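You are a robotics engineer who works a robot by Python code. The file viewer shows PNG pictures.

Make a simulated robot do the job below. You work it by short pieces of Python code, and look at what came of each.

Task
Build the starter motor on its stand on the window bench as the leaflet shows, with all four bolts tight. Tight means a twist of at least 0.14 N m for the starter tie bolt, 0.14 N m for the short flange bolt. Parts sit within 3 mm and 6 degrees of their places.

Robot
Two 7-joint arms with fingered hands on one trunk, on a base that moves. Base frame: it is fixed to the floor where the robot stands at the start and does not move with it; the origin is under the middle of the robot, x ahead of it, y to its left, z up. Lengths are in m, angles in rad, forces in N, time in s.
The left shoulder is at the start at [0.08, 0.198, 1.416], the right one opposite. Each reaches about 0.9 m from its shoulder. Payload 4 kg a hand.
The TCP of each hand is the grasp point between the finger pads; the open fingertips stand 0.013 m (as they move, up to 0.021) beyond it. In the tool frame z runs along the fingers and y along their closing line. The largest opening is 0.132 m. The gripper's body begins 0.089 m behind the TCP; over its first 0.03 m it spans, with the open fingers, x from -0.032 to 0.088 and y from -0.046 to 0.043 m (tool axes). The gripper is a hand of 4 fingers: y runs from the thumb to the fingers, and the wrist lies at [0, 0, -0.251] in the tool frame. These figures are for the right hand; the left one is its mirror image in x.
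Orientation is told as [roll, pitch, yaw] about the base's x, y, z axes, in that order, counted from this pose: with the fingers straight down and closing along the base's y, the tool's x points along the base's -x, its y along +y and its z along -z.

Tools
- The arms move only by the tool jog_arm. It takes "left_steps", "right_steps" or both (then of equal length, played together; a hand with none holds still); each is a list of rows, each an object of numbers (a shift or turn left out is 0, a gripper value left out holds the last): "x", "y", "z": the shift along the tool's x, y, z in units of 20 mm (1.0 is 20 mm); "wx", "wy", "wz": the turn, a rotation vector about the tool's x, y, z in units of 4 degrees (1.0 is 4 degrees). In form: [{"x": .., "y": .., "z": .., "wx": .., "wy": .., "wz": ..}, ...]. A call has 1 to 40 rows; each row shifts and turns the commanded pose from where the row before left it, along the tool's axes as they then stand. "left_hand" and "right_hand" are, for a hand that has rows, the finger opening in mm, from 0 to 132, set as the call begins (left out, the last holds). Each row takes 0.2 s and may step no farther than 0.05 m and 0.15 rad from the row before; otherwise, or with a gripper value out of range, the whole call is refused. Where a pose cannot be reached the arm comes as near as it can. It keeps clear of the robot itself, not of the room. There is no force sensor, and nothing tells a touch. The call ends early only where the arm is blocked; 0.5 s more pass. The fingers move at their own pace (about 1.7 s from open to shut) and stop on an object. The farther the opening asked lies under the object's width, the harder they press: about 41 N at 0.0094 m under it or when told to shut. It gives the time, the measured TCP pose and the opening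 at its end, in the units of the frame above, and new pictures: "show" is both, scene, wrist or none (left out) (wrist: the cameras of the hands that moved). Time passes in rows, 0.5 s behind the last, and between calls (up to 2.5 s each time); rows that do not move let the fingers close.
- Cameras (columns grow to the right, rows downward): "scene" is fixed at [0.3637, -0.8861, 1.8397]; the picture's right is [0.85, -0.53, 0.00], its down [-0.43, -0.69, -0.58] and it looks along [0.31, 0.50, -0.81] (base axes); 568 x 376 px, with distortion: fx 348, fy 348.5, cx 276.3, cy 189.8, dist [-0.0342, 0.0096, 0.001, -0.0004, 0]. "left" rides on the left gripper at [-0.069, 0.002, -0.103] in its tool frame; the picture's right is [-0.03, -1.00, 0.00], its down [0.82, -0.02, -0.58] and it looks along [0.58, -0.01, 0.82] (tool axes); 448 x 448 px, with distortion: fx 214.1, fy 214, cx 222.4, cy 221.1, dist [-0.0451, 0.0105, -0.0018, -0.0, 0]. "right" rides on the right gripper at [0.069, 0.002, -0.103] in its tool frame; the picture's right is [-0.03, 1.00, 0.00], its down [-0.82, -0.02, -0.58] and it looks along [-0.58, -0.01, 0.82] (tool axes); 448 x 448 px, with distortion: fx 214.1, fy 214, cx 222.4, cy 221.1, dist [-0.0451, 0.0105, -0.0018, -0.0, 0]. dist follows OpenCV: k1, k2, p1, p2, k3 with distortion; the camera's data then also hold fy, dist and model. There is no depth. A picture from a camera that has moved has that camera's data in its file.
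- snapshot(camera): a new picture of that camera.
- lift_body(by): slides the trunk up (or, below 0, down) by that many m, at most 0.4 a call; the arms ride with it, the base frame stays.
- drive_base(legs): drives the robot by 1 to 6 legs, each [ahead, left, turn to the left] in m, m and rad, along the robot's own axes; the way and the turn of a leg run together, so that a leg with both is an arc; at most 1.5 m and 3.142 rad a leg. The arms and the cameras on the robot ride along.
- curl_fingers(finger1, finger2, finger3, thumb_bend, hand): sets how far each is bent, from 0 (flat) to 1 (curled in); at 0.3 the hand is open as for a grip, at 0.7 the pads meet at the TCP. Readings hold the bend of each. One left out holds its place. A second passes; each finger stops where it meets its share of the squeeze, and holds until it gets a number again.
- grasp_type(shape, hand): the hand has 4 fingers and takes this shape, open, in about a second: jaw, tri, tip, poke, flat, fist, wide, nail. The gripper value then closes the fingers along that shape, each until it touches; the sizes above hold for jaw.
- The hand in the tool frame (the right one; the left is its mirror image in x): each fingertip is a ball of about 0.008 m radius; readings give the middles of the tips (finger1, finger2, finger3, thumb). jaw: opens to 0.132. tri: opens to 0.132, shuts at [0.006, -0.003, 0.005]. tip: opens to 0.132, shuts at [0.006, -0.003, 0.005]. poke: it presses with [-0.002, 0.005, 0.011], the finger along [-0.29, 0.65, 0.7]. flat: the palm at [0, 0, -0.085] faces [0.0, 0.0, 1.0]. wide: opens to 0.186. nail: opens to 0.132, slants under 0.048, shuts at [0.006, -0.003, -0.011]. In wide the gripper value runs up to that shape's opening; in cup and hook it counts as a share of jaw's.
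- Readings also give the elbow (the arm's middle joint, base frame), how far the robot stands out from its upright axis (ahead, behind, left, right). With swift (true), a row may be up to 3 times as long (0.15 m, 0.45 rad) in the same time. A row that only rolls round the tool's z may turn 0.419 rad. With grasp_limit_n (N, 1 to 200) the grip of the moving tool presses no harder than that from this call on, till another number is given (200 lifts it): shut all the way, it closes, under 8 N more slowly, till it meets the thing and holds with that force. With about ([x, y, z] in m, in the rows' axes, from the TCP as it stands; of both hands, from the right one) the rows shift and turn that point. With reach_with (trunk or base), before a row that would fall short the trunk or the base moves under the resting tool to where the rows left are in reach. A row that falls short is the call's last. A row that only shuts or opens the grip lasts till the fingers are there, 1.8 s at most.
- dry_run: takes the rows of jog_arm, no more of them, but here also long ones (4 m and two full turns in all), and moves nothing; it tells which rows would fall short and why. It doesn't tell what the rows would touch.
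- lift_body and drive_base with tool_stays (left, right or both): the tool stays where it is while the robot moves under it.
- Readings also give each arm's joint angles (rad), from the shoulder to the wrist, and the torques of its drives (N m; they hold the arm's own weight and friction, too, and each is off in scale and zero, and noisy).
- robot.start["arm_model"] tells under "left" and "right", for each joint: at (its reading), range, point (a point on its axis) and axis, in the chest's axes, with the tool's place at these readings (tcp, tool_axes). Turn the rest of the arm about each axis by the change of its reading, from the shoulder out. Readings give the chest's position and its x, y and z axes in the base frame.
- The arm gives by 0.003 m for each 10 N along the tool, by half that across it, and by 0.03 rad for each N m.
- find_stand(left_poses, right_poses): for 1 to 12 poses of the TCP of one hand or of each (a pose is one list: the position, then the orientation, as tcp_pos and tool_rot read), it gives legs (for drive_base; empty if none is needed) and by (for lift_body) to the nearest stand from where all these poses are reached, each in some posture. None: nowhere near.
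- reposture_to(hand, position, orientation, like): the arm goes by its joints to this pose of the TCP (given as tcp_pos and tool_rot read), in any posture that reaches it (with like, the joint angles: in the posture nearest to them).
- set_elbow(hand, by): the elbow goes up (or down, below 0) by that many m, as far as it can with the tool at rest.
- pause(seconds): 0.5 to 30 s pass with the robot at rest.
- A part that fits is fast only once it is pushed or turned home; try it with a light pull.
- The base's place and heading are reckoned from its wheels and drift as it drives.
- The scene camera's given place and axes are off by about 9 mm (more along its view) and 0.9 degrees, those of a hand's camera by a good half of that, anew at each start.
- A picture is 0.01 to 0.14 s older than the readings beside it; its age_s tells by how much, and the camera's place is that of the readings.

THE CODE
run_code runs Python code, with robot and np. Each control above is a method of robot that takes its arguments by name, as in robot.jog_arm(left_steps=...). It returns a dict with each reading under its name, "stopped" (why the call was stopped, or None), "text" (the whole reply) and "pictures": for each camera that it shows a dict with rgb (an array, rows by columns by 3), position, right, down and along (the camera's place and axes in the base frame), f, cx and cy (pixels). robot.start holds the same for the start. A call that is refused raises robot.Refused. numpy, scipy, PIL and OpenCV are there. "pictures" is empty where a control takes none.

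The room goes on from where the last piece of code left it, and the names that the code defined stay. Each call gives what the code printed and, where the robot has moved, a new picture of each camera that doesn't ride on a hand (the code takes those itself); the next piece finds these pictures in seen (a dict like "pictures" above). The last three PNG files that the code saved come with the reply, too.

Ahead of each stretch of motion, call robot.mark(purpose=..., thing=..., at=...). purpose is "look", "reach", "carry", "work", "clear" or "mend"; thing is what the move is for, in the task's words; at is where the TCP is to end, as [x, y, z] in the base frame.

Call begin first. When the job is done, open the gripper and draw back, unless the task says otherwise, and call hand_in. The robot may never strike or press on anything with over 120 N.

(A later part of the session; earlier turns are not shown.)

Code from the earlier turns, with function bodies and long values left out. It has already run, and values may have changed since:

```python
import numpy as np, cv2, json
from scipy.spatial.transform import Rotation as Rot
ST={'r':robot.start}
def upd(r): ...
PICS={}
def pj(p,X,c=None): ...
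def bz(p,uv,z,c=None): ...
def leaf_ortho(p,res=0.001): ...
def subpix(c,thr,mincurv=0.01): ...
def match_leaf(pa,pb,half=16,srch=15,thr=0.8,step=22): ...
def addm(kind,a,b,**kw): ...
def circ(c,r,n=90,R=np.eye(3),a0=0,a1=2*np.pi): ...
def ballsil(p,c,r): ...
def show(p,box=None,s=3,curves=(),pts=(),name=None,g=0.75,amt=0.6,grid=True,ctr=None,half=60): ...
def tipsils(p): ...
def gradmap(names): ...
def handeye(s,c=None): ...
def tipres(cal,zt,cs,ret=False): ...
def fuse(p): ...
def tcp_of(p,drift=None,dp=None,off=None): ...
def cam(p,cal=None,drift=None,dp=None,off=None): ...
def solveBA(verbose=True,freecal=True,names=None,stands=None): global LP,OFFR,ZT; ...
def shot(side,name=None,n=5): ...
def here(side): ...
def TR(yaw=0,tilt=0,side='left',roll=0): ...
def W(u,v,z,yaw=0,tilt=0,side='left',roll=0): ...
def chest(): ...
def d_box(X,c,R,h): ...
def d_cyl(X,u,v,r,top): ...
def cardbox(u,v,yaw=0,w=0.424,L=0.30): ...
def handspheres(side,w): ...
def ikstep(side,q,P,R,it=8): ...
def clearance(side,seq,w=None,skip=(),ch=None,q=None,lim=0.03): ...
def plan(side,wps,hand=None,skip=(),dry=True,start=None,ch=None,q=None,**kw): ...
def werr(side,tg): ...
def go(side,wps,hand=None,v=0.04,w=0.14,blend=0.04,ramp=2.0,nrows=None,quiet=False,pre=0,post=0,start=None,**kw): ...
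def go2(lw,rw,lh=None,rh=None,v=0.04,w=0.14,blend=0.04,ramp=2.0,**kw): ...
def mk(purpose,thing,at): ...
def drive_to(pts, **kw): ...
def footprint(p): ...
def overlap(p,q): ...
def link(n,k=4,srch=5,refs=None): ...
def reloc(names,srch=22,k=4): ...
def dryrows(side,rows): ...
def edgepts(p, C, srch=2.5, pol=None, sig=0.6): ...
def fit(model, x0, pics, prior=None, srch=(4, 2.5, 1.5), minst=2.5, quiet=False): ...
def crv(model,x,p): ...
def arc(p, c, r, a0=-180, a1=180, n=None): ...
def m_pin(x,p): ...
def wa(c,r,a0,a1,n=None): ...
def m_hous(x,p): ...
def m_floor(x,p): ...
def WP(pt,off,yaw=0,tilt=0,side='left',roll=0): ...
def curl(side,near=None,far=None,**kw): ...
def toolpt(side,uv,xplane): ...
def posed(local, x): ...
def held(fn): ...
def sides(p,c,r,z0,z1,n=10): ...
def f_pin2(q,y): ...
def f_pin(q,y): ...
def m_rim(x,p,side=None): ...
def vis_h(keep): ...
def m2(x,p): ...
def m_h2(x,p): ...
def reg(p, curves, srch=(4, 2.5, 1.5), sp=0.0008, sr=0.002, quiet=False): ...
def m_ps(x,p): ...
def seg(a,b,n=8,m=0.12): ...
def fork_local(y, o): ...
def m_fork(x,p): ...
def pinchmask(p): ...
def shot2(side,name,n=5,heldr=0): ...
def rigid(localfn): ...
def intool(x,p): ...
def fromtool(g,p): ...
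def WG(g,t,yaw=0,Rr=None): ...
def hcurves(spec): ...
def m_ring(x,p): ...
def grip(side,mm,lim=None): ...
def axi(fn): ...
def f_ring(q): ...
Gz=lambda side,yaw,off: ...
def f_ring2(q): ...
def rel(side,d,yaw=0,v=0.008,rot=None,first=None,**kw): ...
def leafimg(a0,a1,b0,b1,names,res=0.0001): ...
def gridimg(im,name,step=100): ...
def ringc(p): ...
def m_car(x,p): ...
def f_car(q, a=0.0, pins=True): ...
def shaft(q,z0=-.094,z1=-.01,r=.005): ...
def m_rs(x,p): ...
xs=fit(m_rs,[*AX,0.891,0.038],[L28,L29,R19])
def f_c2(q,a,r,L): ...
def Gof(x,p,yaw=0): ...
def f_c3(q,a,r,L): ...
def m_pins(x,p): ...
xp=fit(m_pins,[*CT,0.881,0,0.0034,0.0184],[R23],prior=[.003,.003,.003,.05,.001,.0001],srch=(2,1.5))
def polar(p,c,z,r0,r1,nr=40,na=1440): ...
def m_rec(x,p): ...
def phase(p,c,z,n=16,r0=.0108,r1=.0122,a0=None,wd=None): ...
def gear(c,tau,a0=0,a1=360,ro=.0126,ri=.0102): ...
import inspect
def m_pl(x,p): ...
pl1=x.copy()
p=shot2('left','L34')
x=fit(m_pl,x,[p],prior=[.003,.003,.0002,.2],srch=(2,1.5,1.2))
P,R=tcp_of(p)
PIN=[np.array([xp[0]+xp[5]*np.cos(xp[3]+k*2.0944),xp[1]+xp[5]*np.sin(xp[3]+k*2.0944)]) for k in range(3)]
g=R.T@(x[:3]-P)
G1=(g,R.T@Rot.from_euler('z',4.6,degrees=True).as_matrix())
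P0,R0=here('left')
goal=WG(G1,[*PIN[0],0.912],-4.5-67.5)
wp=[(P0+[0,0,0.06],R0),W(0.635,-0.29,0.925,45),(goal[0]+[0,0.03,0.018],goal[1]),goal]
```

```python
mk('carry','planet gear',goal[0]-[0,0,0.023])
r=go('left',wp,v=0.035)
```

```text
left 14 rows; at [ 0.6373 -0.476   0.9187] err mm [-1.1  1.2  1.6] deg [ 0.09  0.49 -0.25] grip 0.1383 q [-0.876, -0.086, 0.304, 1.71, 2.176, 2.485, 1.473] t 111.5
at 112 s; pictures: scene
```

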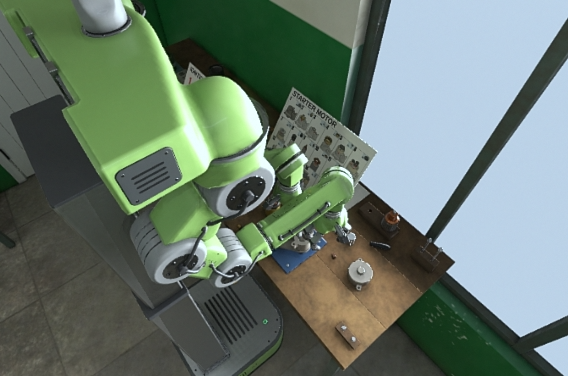

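```python
p=shot2('left','L35',heldr=0)
P,R=tcp_of(p); c=P+R@G1[0]
cs=m_pins(xp,p)+[circ((*xs[:2],xs[2]),xs[3])]+hcurves(['e-','e+','s-','s+'])
show(p,s=2,name='a.png',curves=cs+[gear(c,-4.5)])
show(p,ctr=c+[-0.012,0,-0.015],half=75,s=6,name='b.png',curves=cs+[gear(c,-4.5)])
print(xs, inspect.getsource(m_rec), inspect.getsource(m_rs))
```

```text
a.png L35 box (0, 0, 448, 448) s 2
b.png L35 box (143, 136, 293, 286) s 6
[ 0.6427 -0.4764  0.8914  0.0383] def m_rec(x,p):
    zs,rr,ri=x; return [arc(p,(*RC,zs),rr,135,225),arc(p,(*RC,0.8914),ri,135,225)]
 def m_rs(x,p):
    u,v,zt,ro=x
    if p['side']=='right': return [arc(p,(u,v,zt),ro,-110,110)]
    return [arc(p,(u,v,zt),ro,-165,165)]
at 112 s; pictures: a.png, b.png
```

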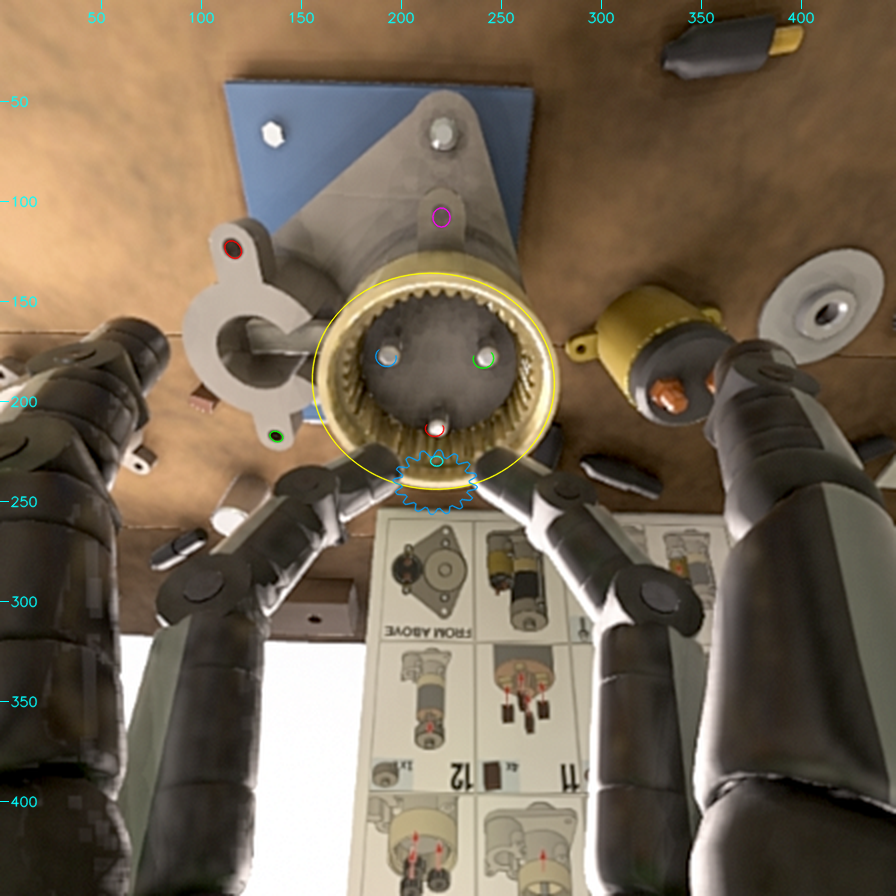

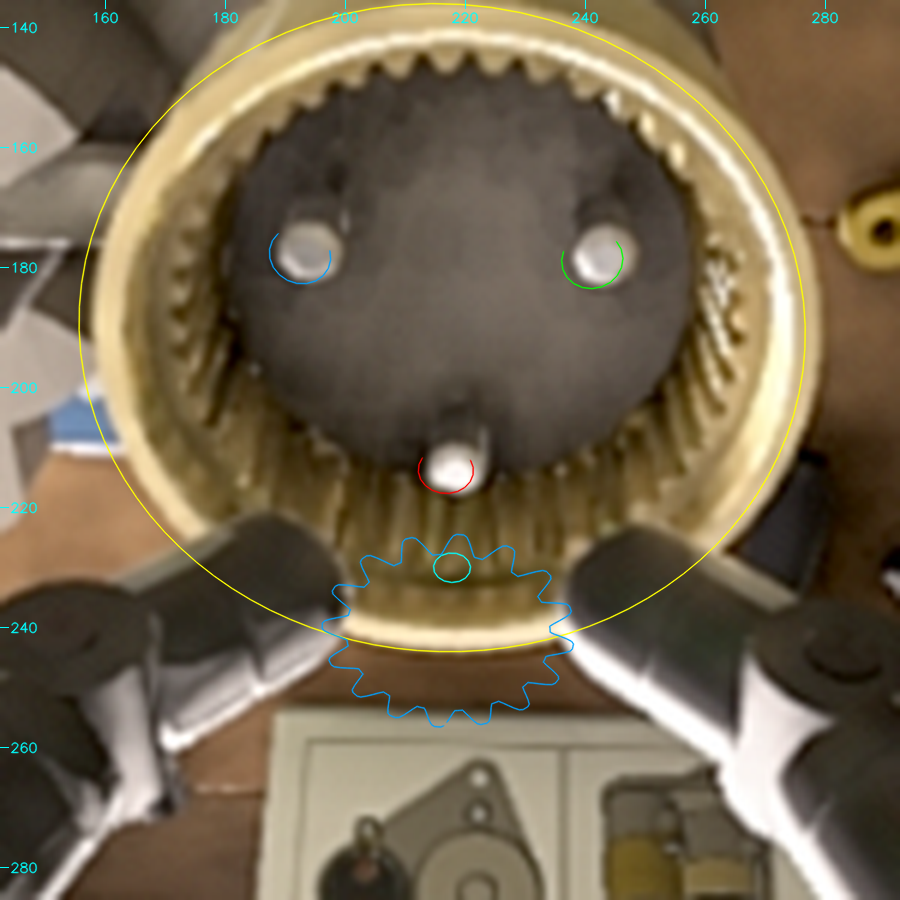

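```python
print(ST['r']['left_fingertips'],ST['r']['left_bend'])
q=shot2('right','R25')
show(q,s=2,name='a.png',pts=[pl1[:3]])
show(q,ctr=pl1[:3],half=50,s=9,name='b.png',pts=[pl1[:3]])
print(pj(p,pl1[:3]))
show(p,box=(320,100,448,260),s=6,name='c.png',pts=[pl1[:3]])
```

```text
[[-0.0182, 0.0736, 0.0062], [0.0181, 0.0167, 0.0076], [0.0178, -0.0201, 0.0067], [-0.0177, -0.0785, 0.0043]] [0.3, 0.64, 0.62, 0.3]
a.png R25 box (0, 0, 448, 448) s 2
b.png R25 box (231, 274, 331, 374) s 9
[[463.4532 159.5716]]
c.png L35 box (320, 100, 448, 260) s 6
at 112 s; pictures: a.png, b.png, c.png
```

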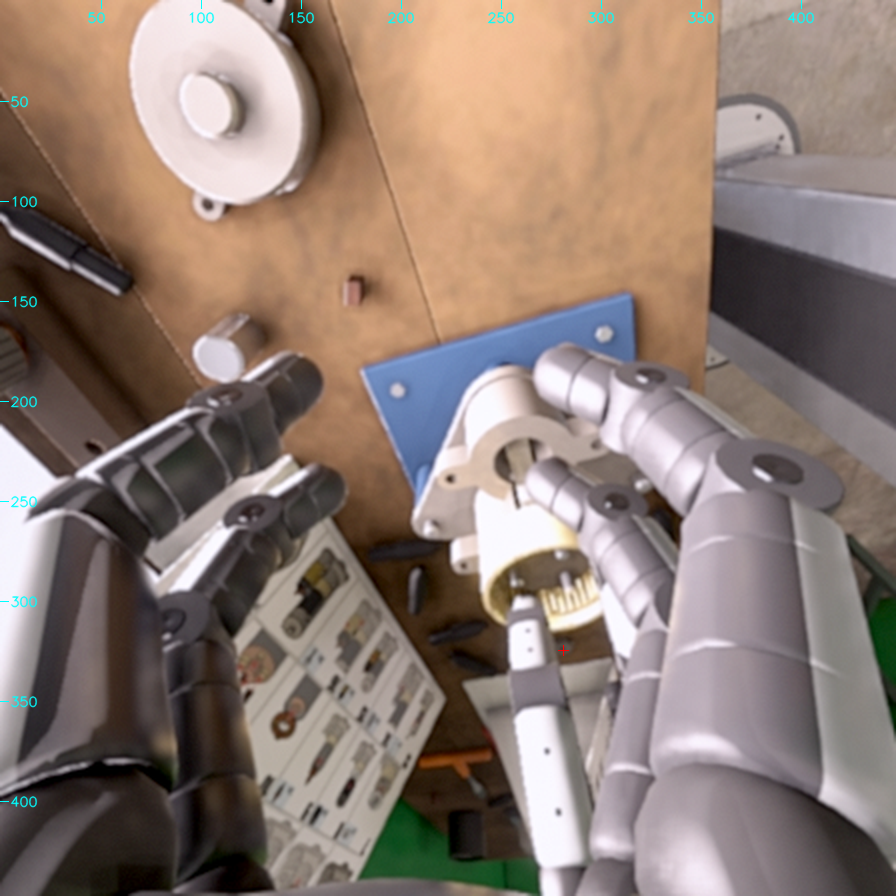

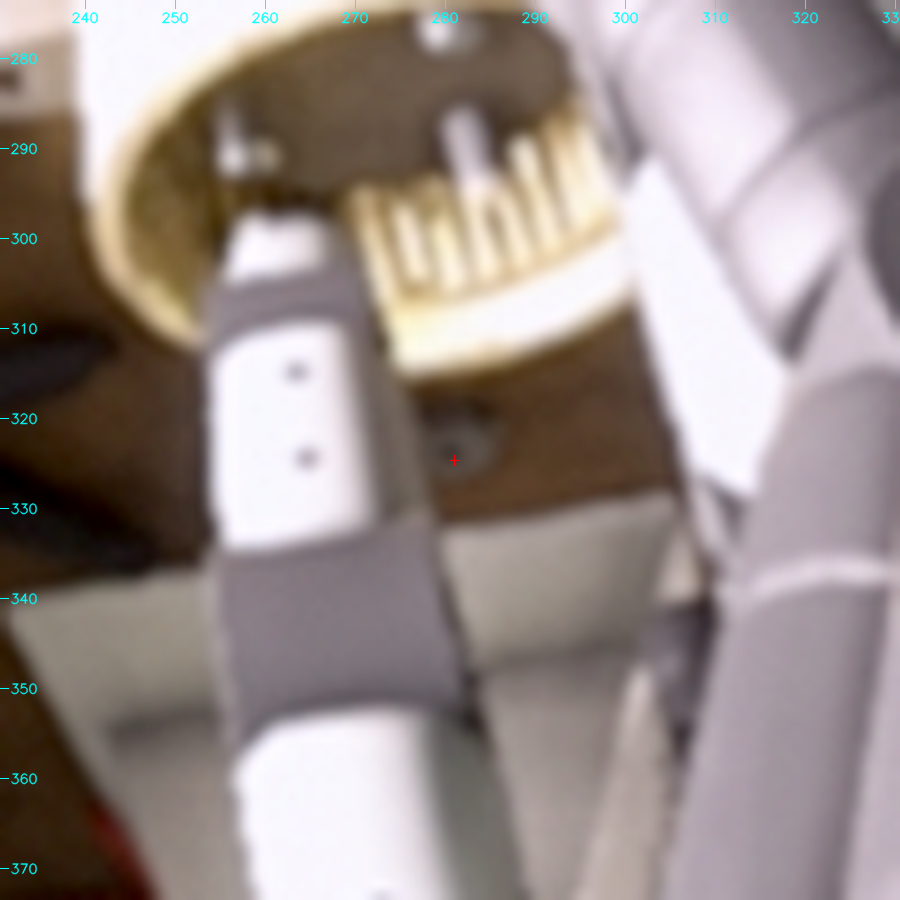

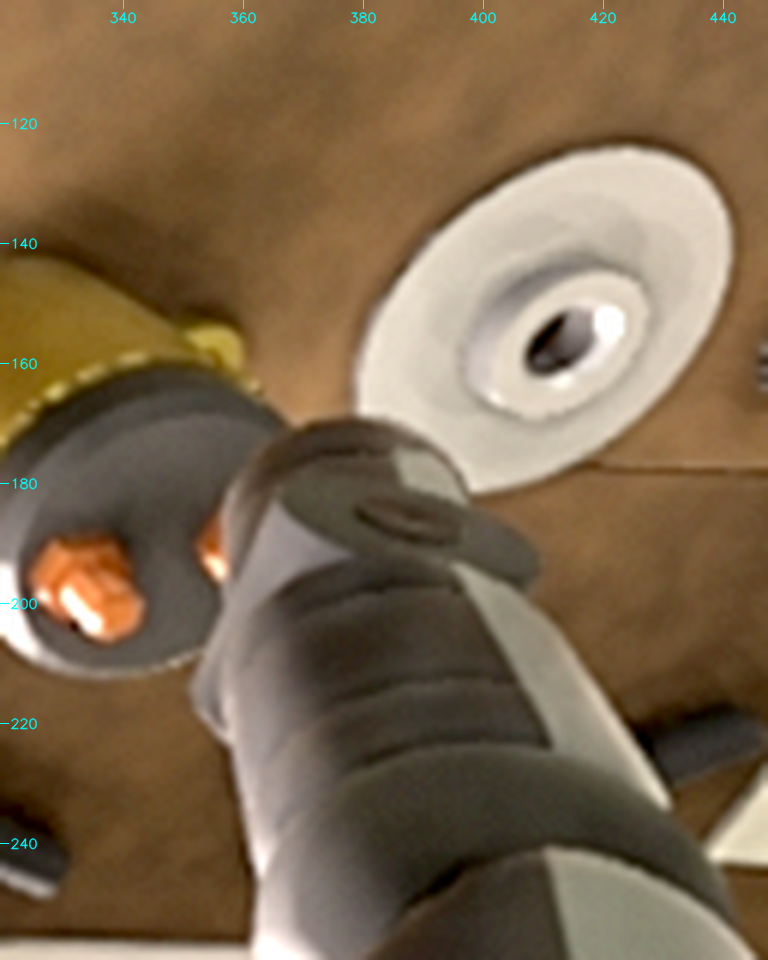

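```python
Rt=TR(76.4); tgt=np.array([pl1[0],pl1[1],0.7725])-Rt@np.array([0.0225,-0.0004,0.006])
mk('mend','planet gear',tgt)
curl('left',far=0.595)
P0,R0=here('left')
wp=[(P0+[0,0.03,0.012],R0),W(0.635,-0.29,0.925,45),(tgt+[0,0,0.07],Rt),(tgt,Rt)]
plan('left',wp)
r=go('left',wp,v=0.035,ramp=2.5,grasp_limit_n=24)
```

```text
left tips [[-0.0182, 0.0736, 0.0062], [0.0176, 0.0255, 0.0047], [0.0178, -0.0257, 0.0048], [-0.0177, -0.0785, 0.0043]] bend [0.3, 0.6, 0.59, 0.3] shape fingers grip 0.1379 t 112.6
left 14 rows; every row is in reach | close: {('hand', 'motor'): (0.023, 11), ('hand', 'solenoid'): (0.029, 22), ('hand', 'bench'): (0.005, 36)} of 37 | ik 0.0002 [-0.04 -0.29 -0.04  1.82  2.58  1.8   2.39]
left 15 rows; at [ 0.6427 -0.2095  0.7775] err mm [-0.7  0.1 -1. ] deg [ 0.03 -0.2   0.06] grip 0.1364 q [-0.042, -0.302, -0.033, 1.822, 2.585, 1.787, 2.395] t 115.9
at 116 s; pictures: scene
```

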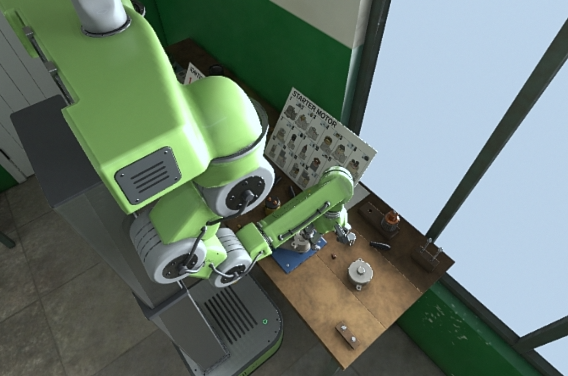

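```python
def lookpl(name,x0,side='left',sh=True):
    p=shot2(side,name); link(name); solveBA(1,False,[name],[])
    x=fit(m_pl,x0,[p],prior=[.003,.003,.0002,.2],srch=(3,2,1.5,1.2)); print('tau',np.degrees(x[3]), phase(p,x[:2],x[2]))
    P,R=tcp_of(p); print('planet in tool',R.T@(x[:3]-P),'tcp',P,'tips',[(P+R@t).round(4) for t in p['tips'][1:3]],p['tips'][1:3])
    if sh: show(p,ctr=x[:3],half=64,s=7,name='b.png',curves=[gear(x[:3],np.degrees(x[3]))]+tipsils(p))
    return p,x
p,x=lookpl('L36',pl1)
```

```text
L36 [ 0.6  0.3 -0.6  0.1 -0.6 -0.2]
fit [ 648.  -187.3  770.    62.5] +- [0.08 0.18 0.19 4.61] rms px 0.29 n 169
tau 3.5814627339656697 (np.float64(5.237231563829409), np.float64(0.11217209744654438))
planet in tool [ 0.0224 -0.0006  0.0069] tcp [ 0.6434 -0.2093  0.7769] tips [array([ 0.673 , -0.198 ,  0.7723]), array([ 0.6226, -0.186 ,  0.772 ])] [[ 0.0179  0.0262  0.0047]
 [ 0.0178 -0.0257  0.0048]]
b.png L36 box (152, 175, 280, 303) s 7
at 116 s; pictures: b.png
```

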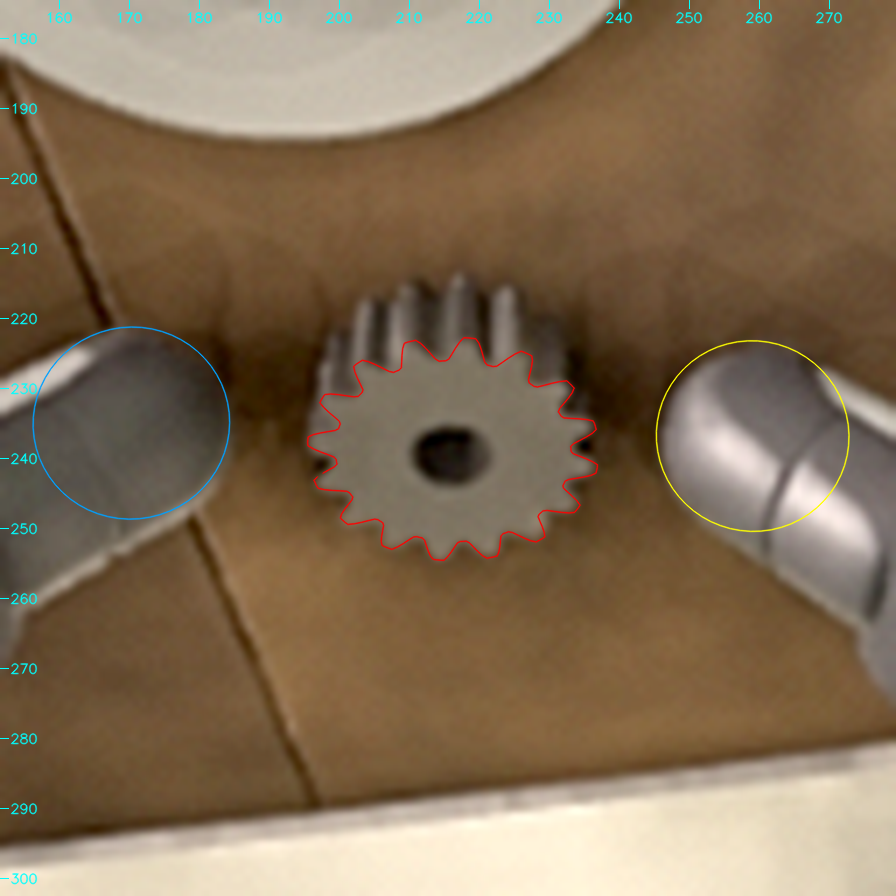

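```python
r=rel('left',[0,0,-0.0013])
r=curl('left',far=0.69)
```

```text
left 1 rows; at [ 0.6422 -0.2104  0.7763] err mm [-1.1 -1.2  0.7] deg [-0.04 -0.04 -0.08] grip 0.1364 q [-0.042, -0.3, -0.035, 1.819, 2.588, 1.782, 2.396] t 116.3
left tips [[-0.0182, 0.0736, 0.0062], [0.0179, 0.0087, 0.0041], [0.0183, -0.0068, 0.0051], [-0.0179, -0.0786, 0.0036]] bend [0.3, 0.7, 0.71, 0.31] shape fingers grip 0.1365 t 117.4
at 117 s; pictures: scene
```

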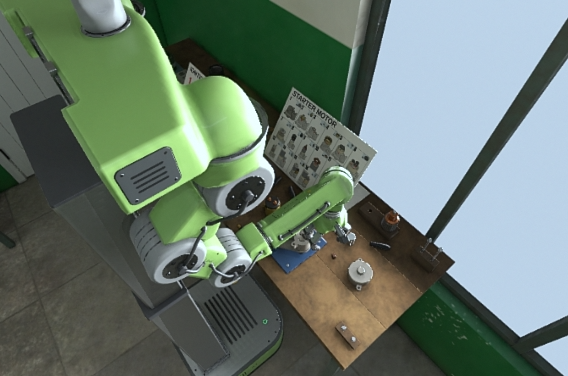

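```python
p,x=lookpl('L37',x)
```

```text
L37 [ 1.3  1.1 -0.6 -0.3 -1.6  0.7]
fit [ 649.2 -186.5  770.   181.4] +- [ 0.14  0.22  0.2  12.64] rms px 0.42 n 101
tau 10.393972419449987 (np.float64(-5.517585104067742), np.float64(0.009401354885645408))
planet in tool [0.0235 0.     0.0059] tcp [ 0.6436 -0.2094  0.7759] tips [array([ 0.6563, -0.194 ,  0.7719]), array([ 0.6413, -0.19  ,  0.7708])] [[ 0.0179  0.0087  0.0041]
 [ 0.0183 -0.0068  0.0051]]
b.png L37 box (151, 177, 279, 305) s 7
at 117 s; pictures: b.png
```

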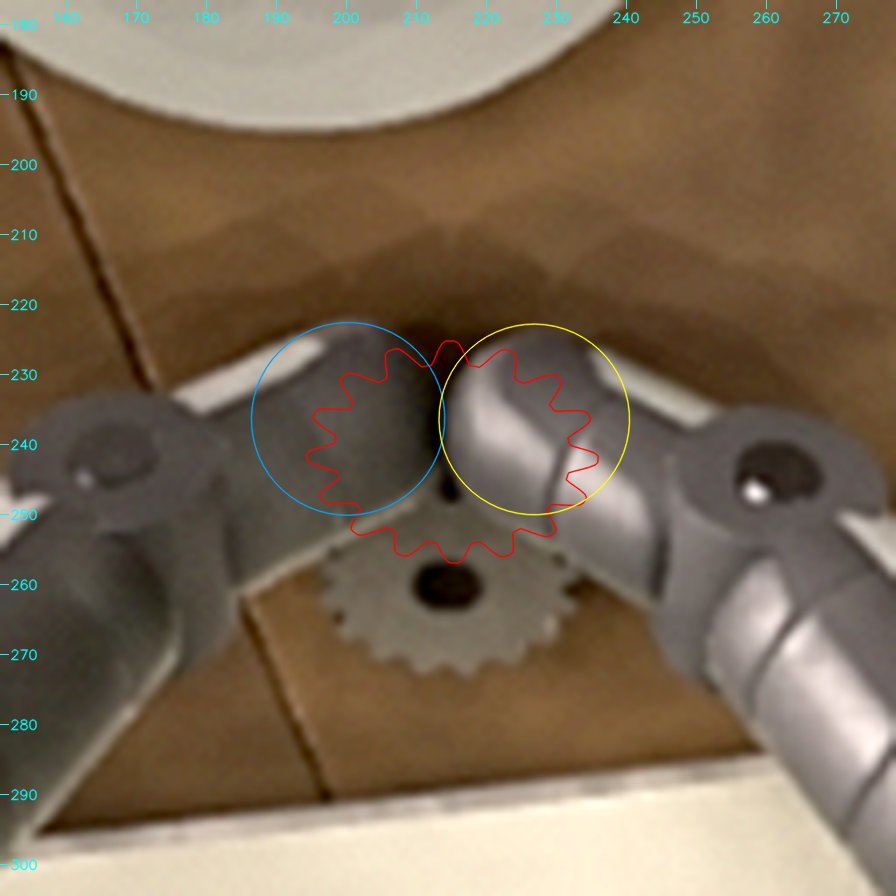

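```python
r=curl('left',far=0.60)
```

```text
left tips [[-0.0182, 0.0736, 0.0062], [0.0183, 0.0242, 0.005], [0.0174, -0.023, 0.0049], [-0.0179, -0.0786, 0.0036]] bend [0.3, 0.6, 0.61, 0.31] shape fingers grip 0.1365 t 118.3
at 118 s; pictures: scene
```

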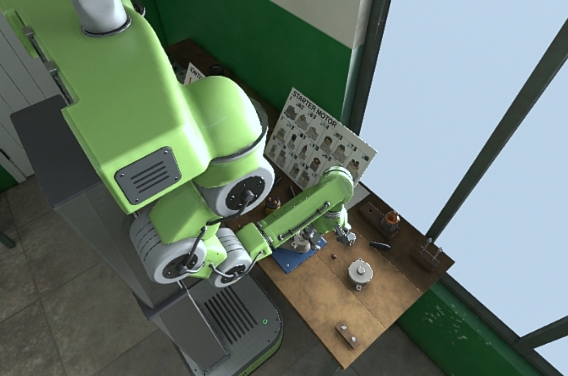

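```python
c0=bz(PICS['L37'],np.array([214.5,260.3]),0.770); print(c0)
p=shot2('left','L38'); t0,_=phase(p,c0,0.770)
p,x=lookpl('L38',[*c0,np.radians(t0)])
```

```text
[ 0.6531 -0.1713  0.77  ]
L38 [ 1.3  1.1 -0.5  0.1 -2.   0.7]
fit [ 653.3 -171.3  770.   -24.1] +- [0.09 0.21 0.19 5.07] rms px 0.28 n 164
tau -1.379560922947591 (np.float64(-2.210013837657064), np.float64(0.12035412742461905))
planet in tool [0.0393 0.0003 0.006 ] tcp [ 0.6437 -0.2094  0.7759] tips [array([ 0.6716, -0.1973,  0.7711]), array([ 0.6255, -0.1871,  0.7709])] [[ 0.0183  0.0242  0.005 ]
 [ 0.0174 -0.023   0.0049]]
b.png L38 box (150, 196, 278, 324) s 7
at 118 s; pictures: b.png
```

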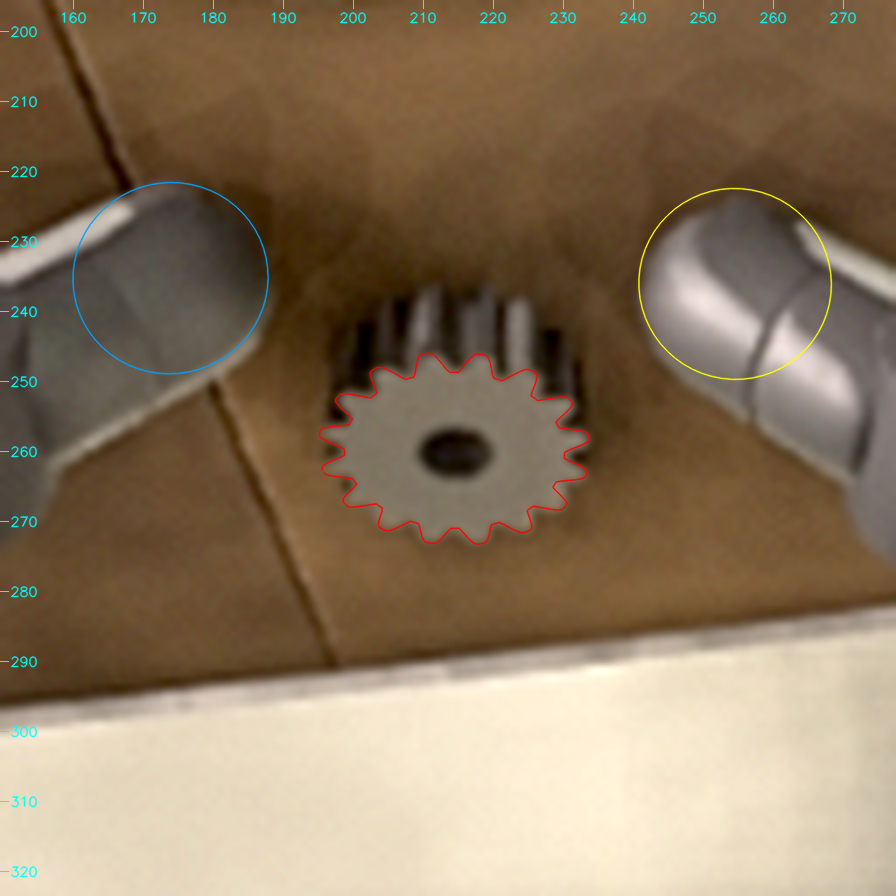

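```python
p=PICS['L38']; pl1=x.copy()
o=cam(p)[0]; b=np.degrees(np.arctan2(o[1]-x[1],o[0]-x[0]))
show(p,ctr=x[:3],half=30,s=15,name='a.png',g=0.6,curves=[gear(x[:3],-1.8,b-80,b+80),gear([*x[:2],0.760],-1.8,b-80,b+80)])
p=PICS['L36']; xx=np.array([0.648,-0.1873,0.77])
show(p,ctr=xx,half=30,s=15,name='b.png',g=0.6,curves=[gear(xx,4.6,b-80,b+80),gear([*xx[:2],0.760],4.6,b-80,b+80)])
for n in ['L1','L2','L24','L28','L32','L33','L36']:
    print(n,pj(PICS[n],xx).round(1),cam(PICS[n])[0])
```

```text
a.png L38 box (184, 230, 244, 290) s 15
b.png L36 box (186, 209, 246, 269) s 15
L1 [[115.   83.7]] [ 0.6631 -0.3557  1.1697]
L2 [[236.5 157.4]] [ 0.5491 -0.211   1.0632]
L24 [[228.  -41.1]] [ 0.6444 -0.2622  1.0185]
L28 [[228.9 -37.7]] [ 0.6432 -0.2607  1.0185]
L32 [[219.1 220.2]] [ 0.6298 -0.2698  0.892 ]
L33 [[215.3 242.8]] [ 0.6266 -0.2691  0.8671]
L36 [[216.3 239.5]] [ 0.6274 -0.2687  0.8697]
at 118 s; pictures: a.png, b.png
```

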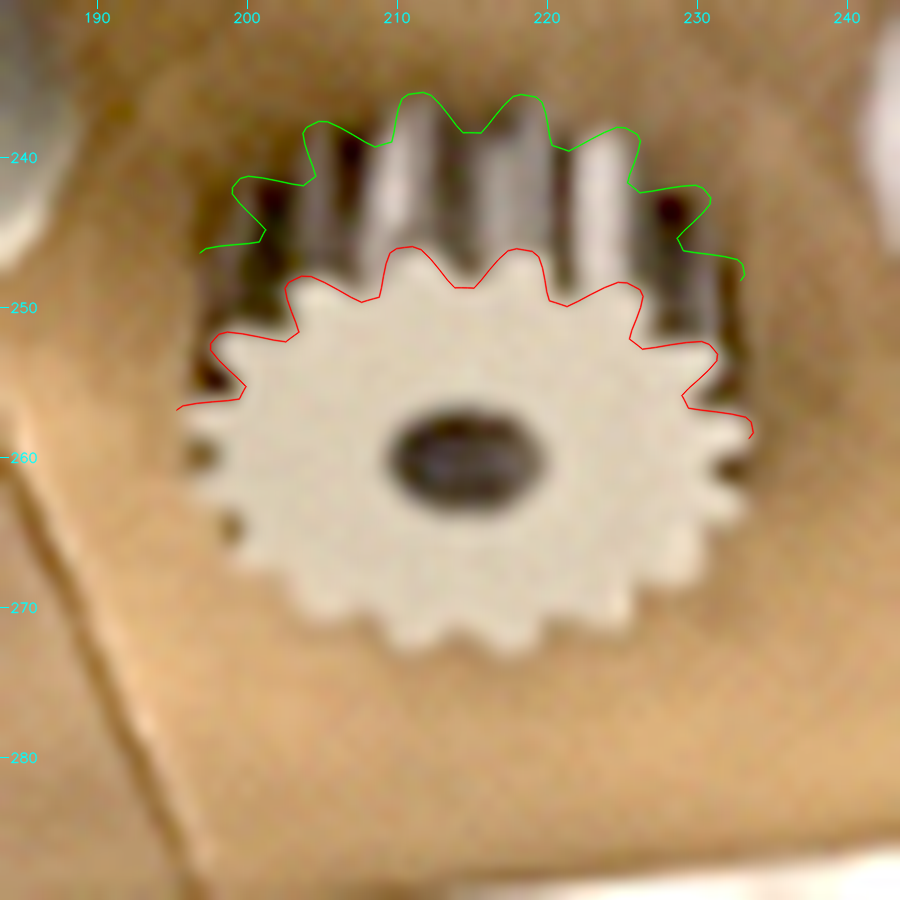

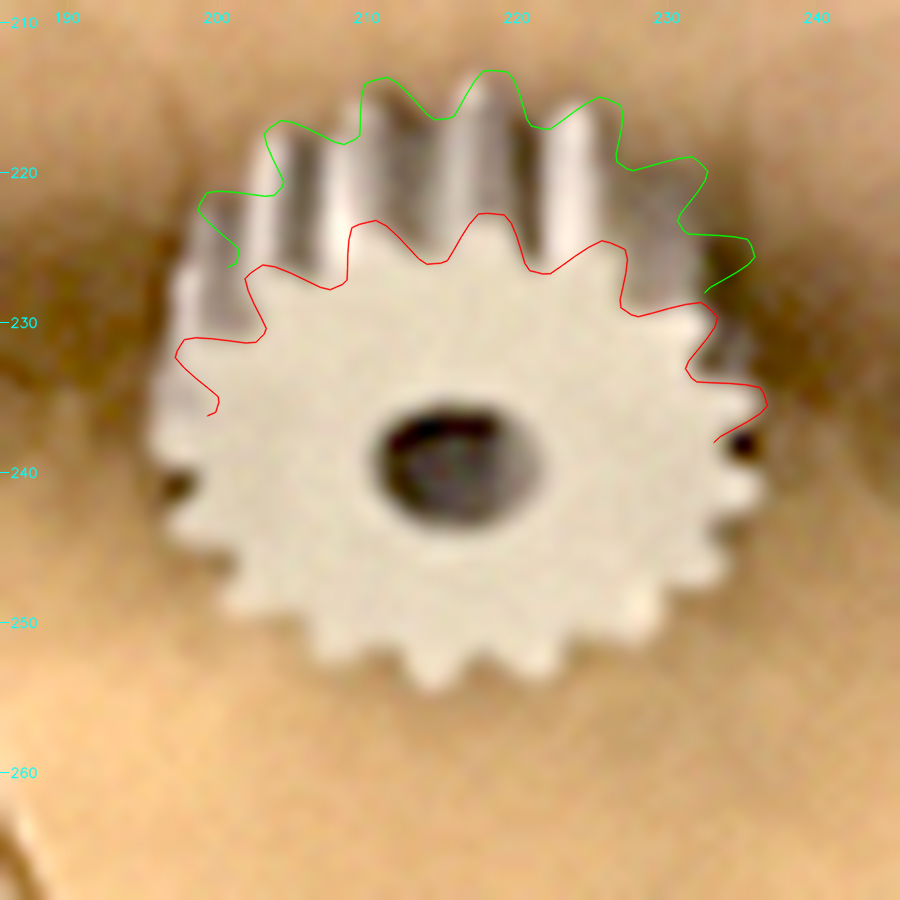

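```python
Rt=TR(70.2); tgt=np.array([pl1[0],pl1[1],0.7690])-Rt@np.array([0.0183,0.0005,0.005])
d=tgt-tcp_of(PICS['L38'])[0]; print(d)
P0,R0=here('left'); print(P0,tcp_of(PICS['L38'])[0])
plan('left',[(tgt,Rt)])
r=go('left',[(P0+d,Rt)],v=0.008,grasp_limit_n=16)
```

```text
[ 0.0029  0.0211 -0.0019]
[ 0.6437 -0.2094  0.7759] [ 0.6437 -0.2094  0.7759]
left 3 rows; every row is in reach | close: {('hand', 'bench'): (0.001, 1), ('hand', 'card'): (0.014, 2)} of 3 | ik 0.0001 [ 0.05 -0.29 -0.03  1.8   2.59  1.78  2.2 ]
left 5 rows; at [ 0.6466 -0.1891  0.7755] err mm [ 0.1 -0.8  1.5] deg [-0.2   0.22  0.07] grip 0.1376 q [0.051, -0.284, -0.028, 1.794, 2.585, 1.792, 2.194] t 119.8
at 120 s; pictures: scene
```

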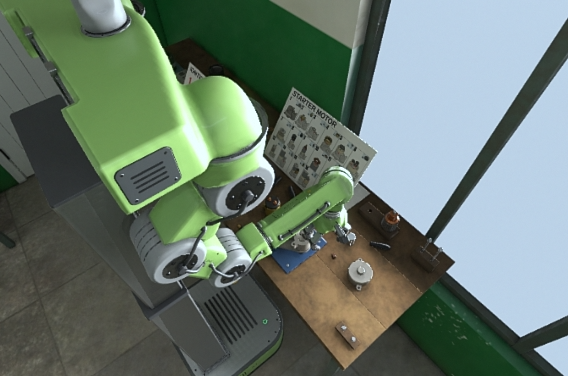

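```python
p,x=lookpl('L39',pl1)
```

```text
L39 [ 1.   0.3 -0.6  0.3 -0.6 -0. ]
fit [ 653.6 -171.   770.1  -24.9] +- [0.08 0.17 0.19 4.31] rms px 0.28 n 167
tau -1.427884829592371 (np.float64(-2.05002480673816), np.float64(0.11539080106486135))
planet in tool [ 0.019  -0.0004  0.0047] tcp [ 0.6476 -0.189   0.7749] tips [array([ 0.6766, -0.18  ,  0.7698]), array([ 0.6313, -0.1637,  0.7691])] [[ 0.0183  0.0242  0.005 ]
 [ 0.0183 -0.0239  0.0058]]
b.png L39 box (151, 173, 279, 301) s 7
at 120 s; pictures: b.png
```

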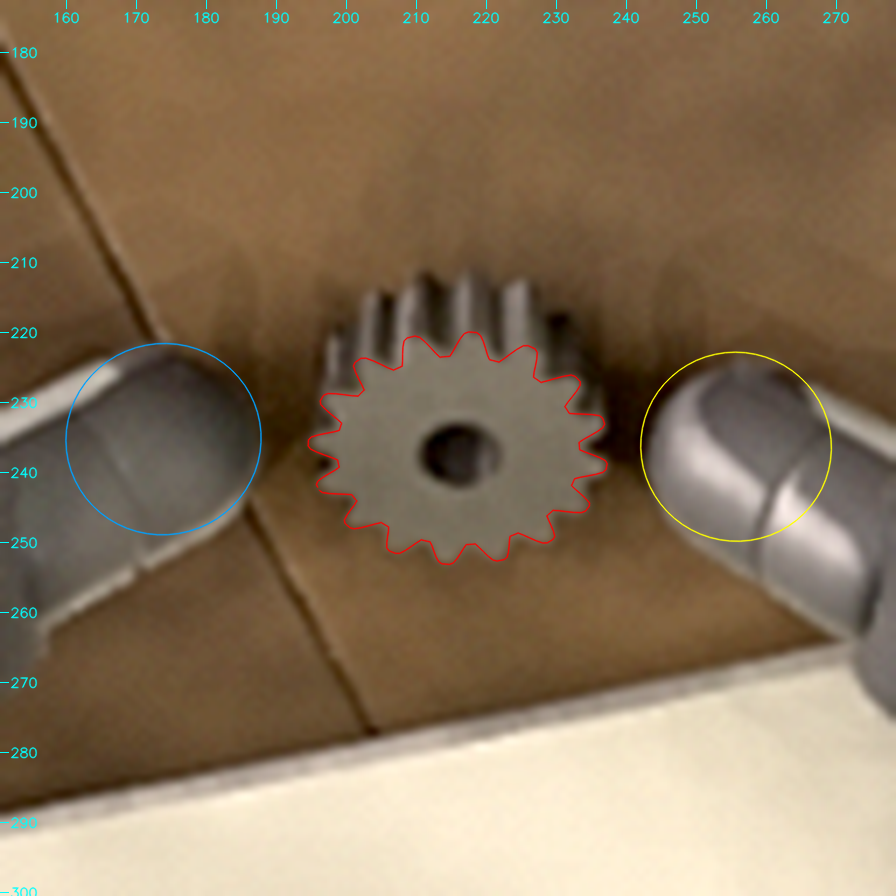

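```python
r=curl('left',near=0.25)
print(r['left_tcp_pos'],r['left_joint torques'])
```

```text
left tips [[-0.0179, 0.0796, 0.0036], [0.0179, 0.0248, 0.0052], [0.0183, -0.0239, 0.0058], [-0.0175, -0.0843, 0.0011]] bend [0.25, 0.6, 0.6, 0.29] shape fingers grip 0.148 t 120.9
[0.6653, -0.1135, 0.7747] [0.0, 2.95, 5.94, 3.92, -0.02, 0.15, 0.06]
at 121 s; pictures: scene
```

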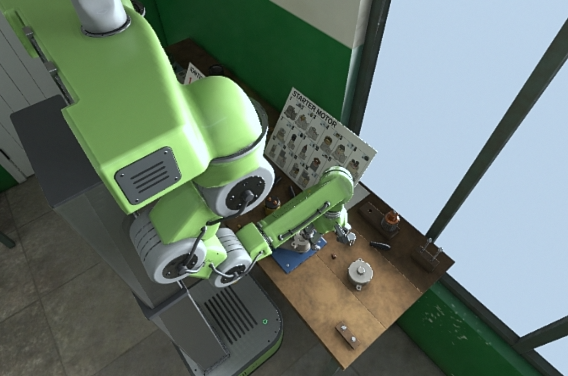

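```python
p,x=lookpl('L40',pl1)
print(PICS['L39']['P'],p['P'],PICS['L39']['Pf'],p['Pf'])
show(p,s=2,name='a.png',curves=tipsils(p))
```

```text
L40 [ 0.7  0.4 -0.1  0.4 -0.5  1.3]
fit [ 653.5 -171.1  770.1  -33.7] +- [0.08 0.17 0.19 4.7 ] rms px 0.28 n 170
tau -1.9318921012185517 (np.float64(-2.2066849936022463), np.float64(0.1163926147070532))
planet in tool [0.0192 0.0005 0.0042] tcp [ 0.6465 -0.189   0.7744] tips [array([ 0.6759, -0.1806,  0.769 ]), array([ 0.6302, -0.1638,  0.7686])] [[ 0.0179  0.0248  0.0052]
 [ 0.0183 -0.0239  0.0058]]
b.png L40 box (150, 174, 278, 302) s 7
[ 0.6655 -0.1135  0.7752] [ 0.6653 -0.1135  0.7747] [ 0.6661 -0.1142  0.7755] [ 0.6653 -0.1145  0.7745]
a.png L40 box (0, 0, 448, 448) s 2
at 121 s; pictures: b.png, a.png
```

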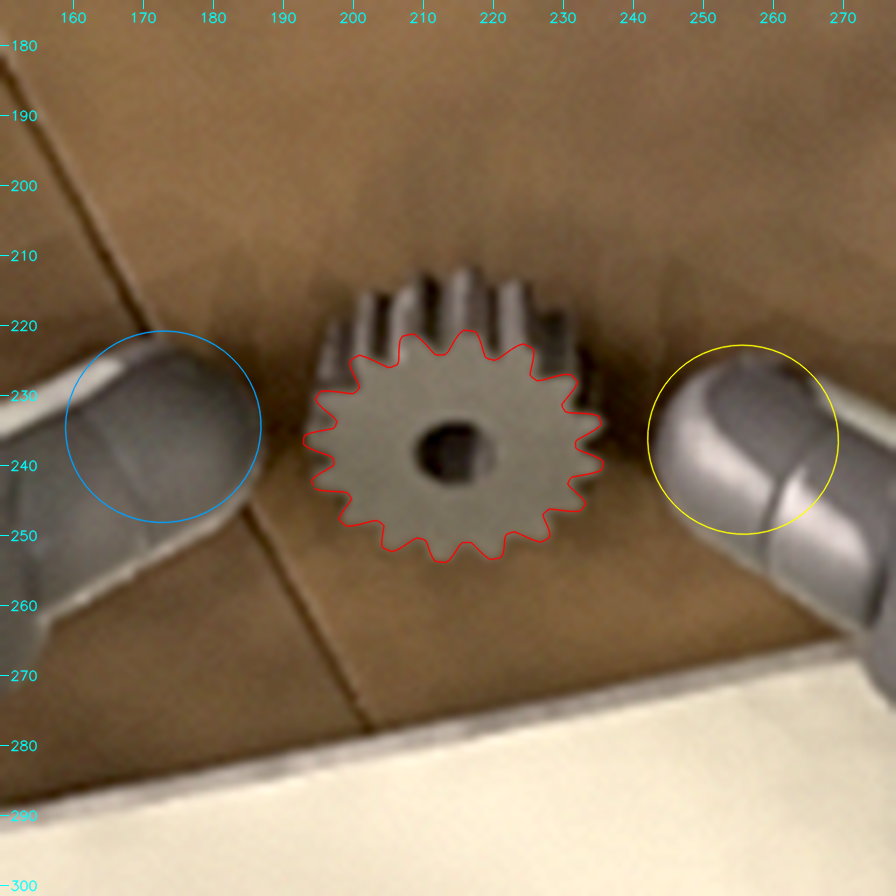

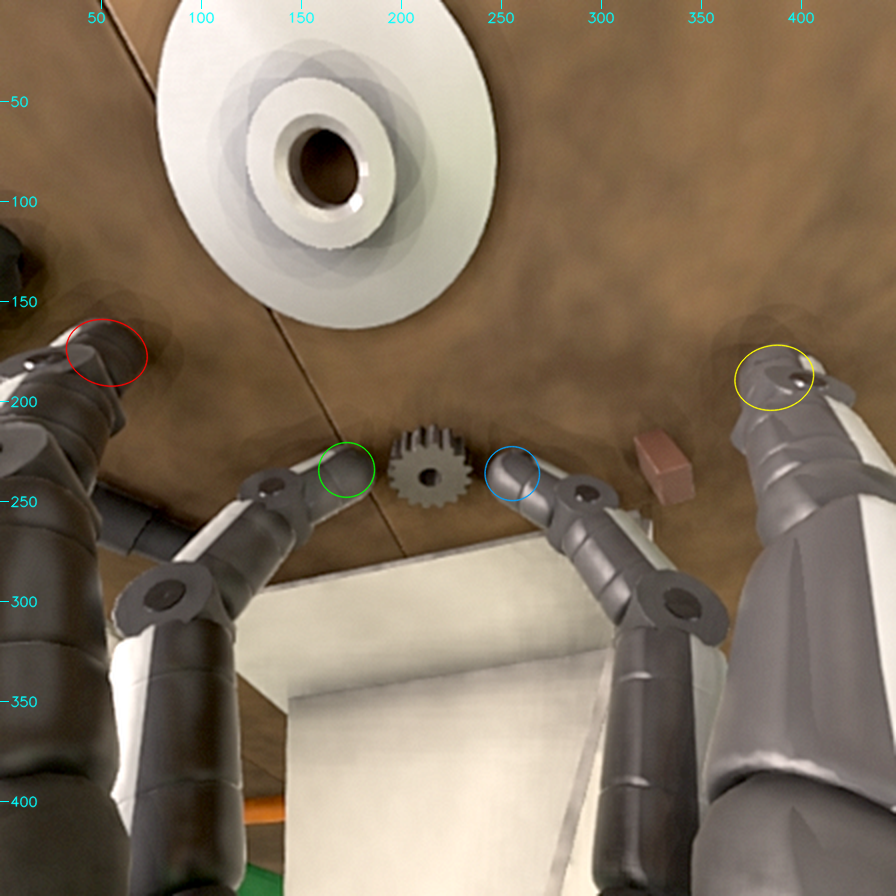

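```python
r=curl('left',far=0.67)
```

```text
left tips [[-0.0179, 0.0796, 0.0036], [0.0177, 0.0167, 0.0069], [0.0183, -0.0195, 0.007], [-0.0175, -0.0843, 0.0011]] bend [0.25, 0.64, 0.62, 0.29] shape fingers grip 0.1481 t 122.2
at 122 s; pictures: scene
```

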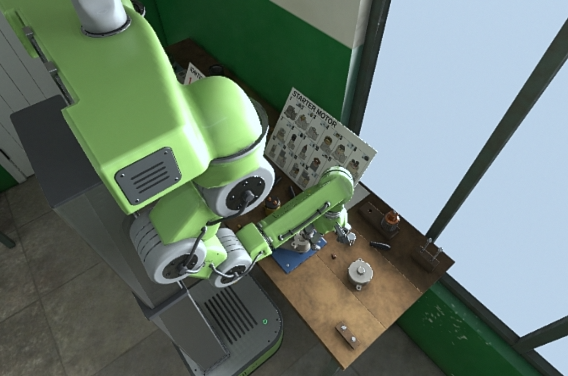

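```python
p,x=lookpl('L41',x)
```

```text
L41 [ 0.9  1.  -0.1  0.  -0.2  0.6]
fit [ 652.6 -171.1  770.1  -43. ] +- [0.09 0.18 0.19 6.48] rms px 0.31 n 158
tau -2.4617783650084624 (np.float64(-1.3385358212261256), np.float64(0.08317338471730493))
planet in tool [ 0.0188 -0.0018  0.0057] tcp [ 0.6479 -0.1894  0.7759] tips [array([ 0.6696, -0.1784,  0.7689]), array([ 0.6358, -0.1656,  0.7689])] [[ 0.0177  0.0167  0.0069]
 [ 0.0183 -0.0195  0.007 ]]
b.png L41 box (154, 172, 282, 300) s 7
at 122 s; pictures: b.png
```

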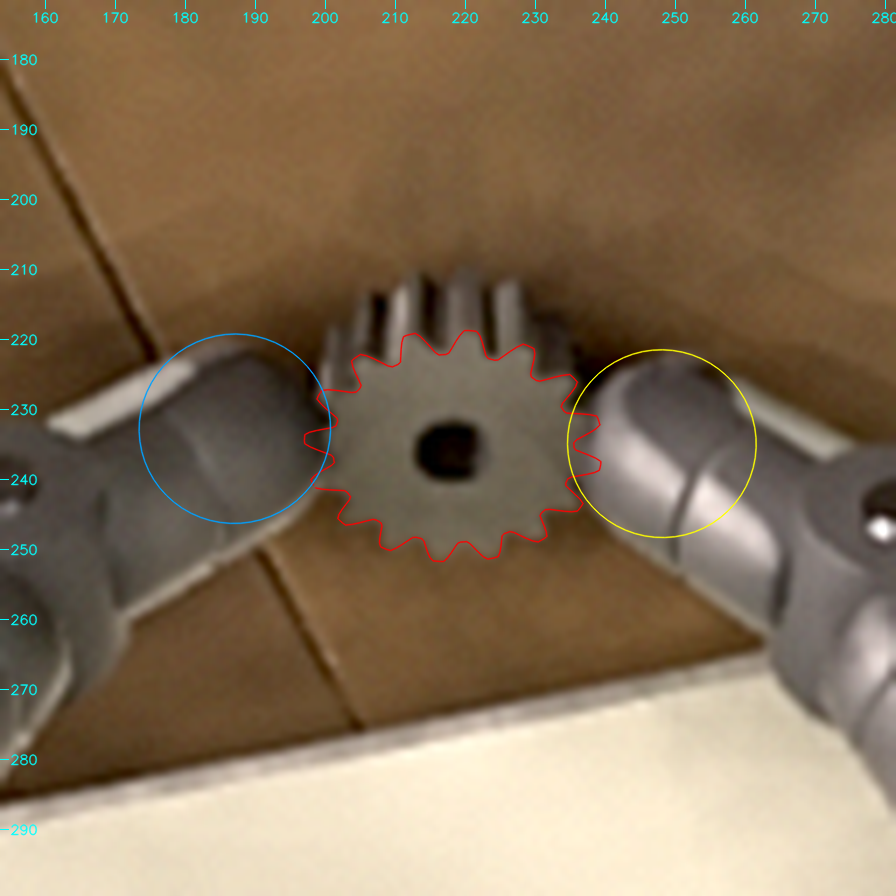

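```python
xb=x.copy(); pb=p
mk('carry','planet gear',[0.643,-0.476,0.897])
r=rel('left',[0,0,0.012],v=0.006); print(r['left_fingertips'],r['left_bend'])
```

```text
left 5 rows; at [ 0.6453 -0.1884  0.7855] err mm [-2.7  1.1 -2.4] deg [-0.16  0.25  0.12] grip 0.1481 q [0.051, -0.3, -0.01, 1.827, 2.564, 1.841, 2.169] t 123.4
[[-0.0179, 0.0796, 0.0036], [0.0181, 0.0113, 0.0078], [0.0178, -0.0162, 0.0091], [-0.0175, -0.0843, 0.0011]] [0.25, 0.67, 0.64, 0.29]
at 123 s; pictures: scene
```

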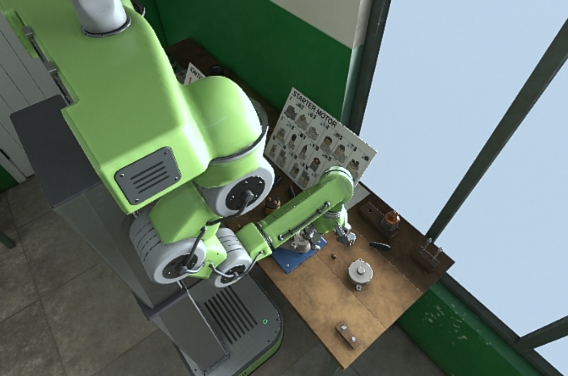

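```python
p=shot2('left','L42'); Pb,Rb=tcp_of(pb); g=Rb.T@(xb[:3]-Pb); P,R=tcp_of(p); c=P+R@g
show(p,ctr=c,half=64,s=7,name='b.png',curves=[gear(c,-2),gear(xb[:3],-2)]+tipsils(p))
```

```text
b.png L42 box (154, 172, 282, 300) s 7
at 123 s; pictures: b.png
```

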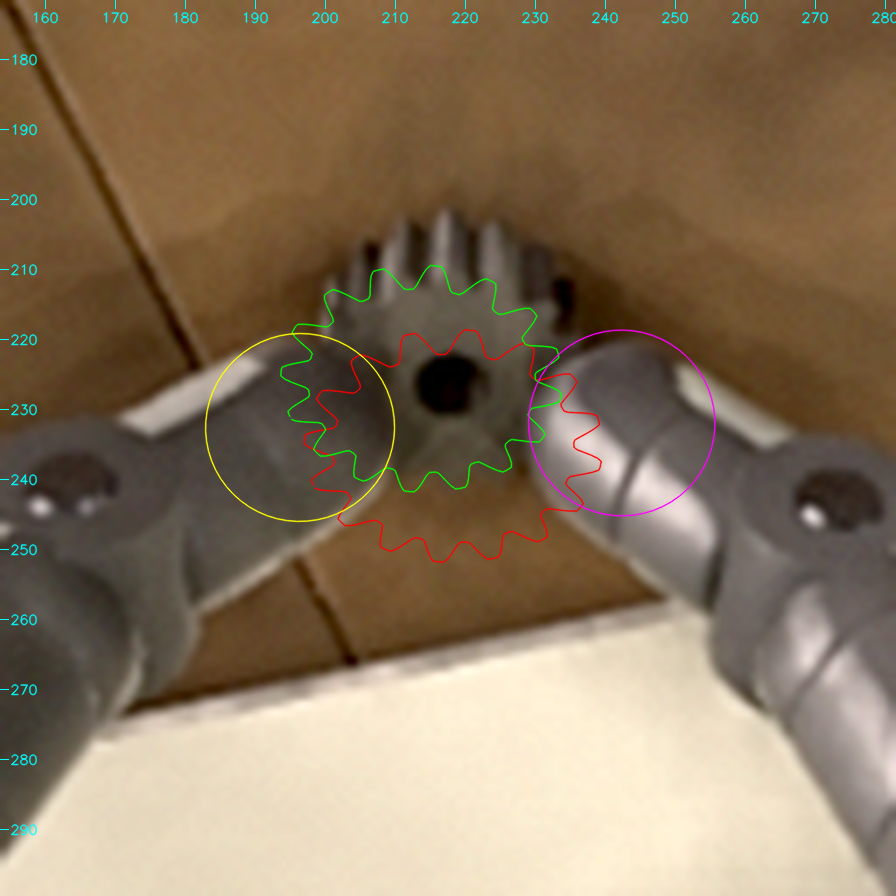

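```python
mk('mend','planet gear',[0.646,-0.192,0.803])
r=rel('left',[0,-0.004,0.019],v=0.015)
r=upd(robot.grasp_type(shape='nail',hand='left')); print(r['left_fingertips'],r['left_bend'],r['left_grip_width'])
r=grip('left',36,8)
```

```text
left 4 rows; at [ 0.6456 -0.1936  0.8046] err mm [ 0.3 -1.2  0.1] deg [ 0.07 -0.04  0.03] grip 0.1481 q [0.031, -0.326, 0.019, 1.883, 2.522, 1.923, 2.149] t 124.5
[[-0.0182, 0.0752, 0.0052], [0.0183, 0.073, 0.0063], [0.0183, -0.0734, 0.0061], [-0.0177, -0.074, 0.0042]] [0.29, 0.31, 0.3, 0.32] 0.1285
left tips [[-0.0182, 0.0262, -0.011], [0.0181, 0.0256, -0.0111], [0.0183, -0.0252, -0.0112], [-0.0182, -0.0263, -0.0106]] bend [0.64, 0.63, 0.64, 0.48] grip 0.0355 t 128.0
at 128 s; pictures: scene
```

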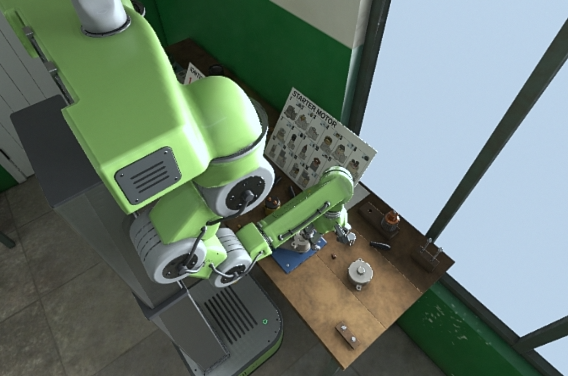

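```python
p=shot2('left','L43'); print(ST['r']['left_fingertips'],ST['r']['left_grip_width'])
show(p,s=2,name='a.png',curves=tipsils(p))
show(p,box=(140,130,300,290),s=6,name='b.png',curves=tipsils(p),g=0.6)
q=shot2('right','R26'); show(q,ctr=pl1[:3],half=50,s=9,name='c.png')
```

```text
[[-0.0182, 0.0262, -0.011], [0.0181, 0.0256, -0.0111], [0.0183, -0.0252, -0.0112], [-0.0182, -0.0263, -0.0106]] 0.0355
a.png L43 box (0, 0, 448, 448) s 2
b.png L43 box (140, 130, 300, 290) s 6
c.png R26 box (229, 278, 329, 378) s 9
at 128 s; pictures: a.png, b.png, c.png
```

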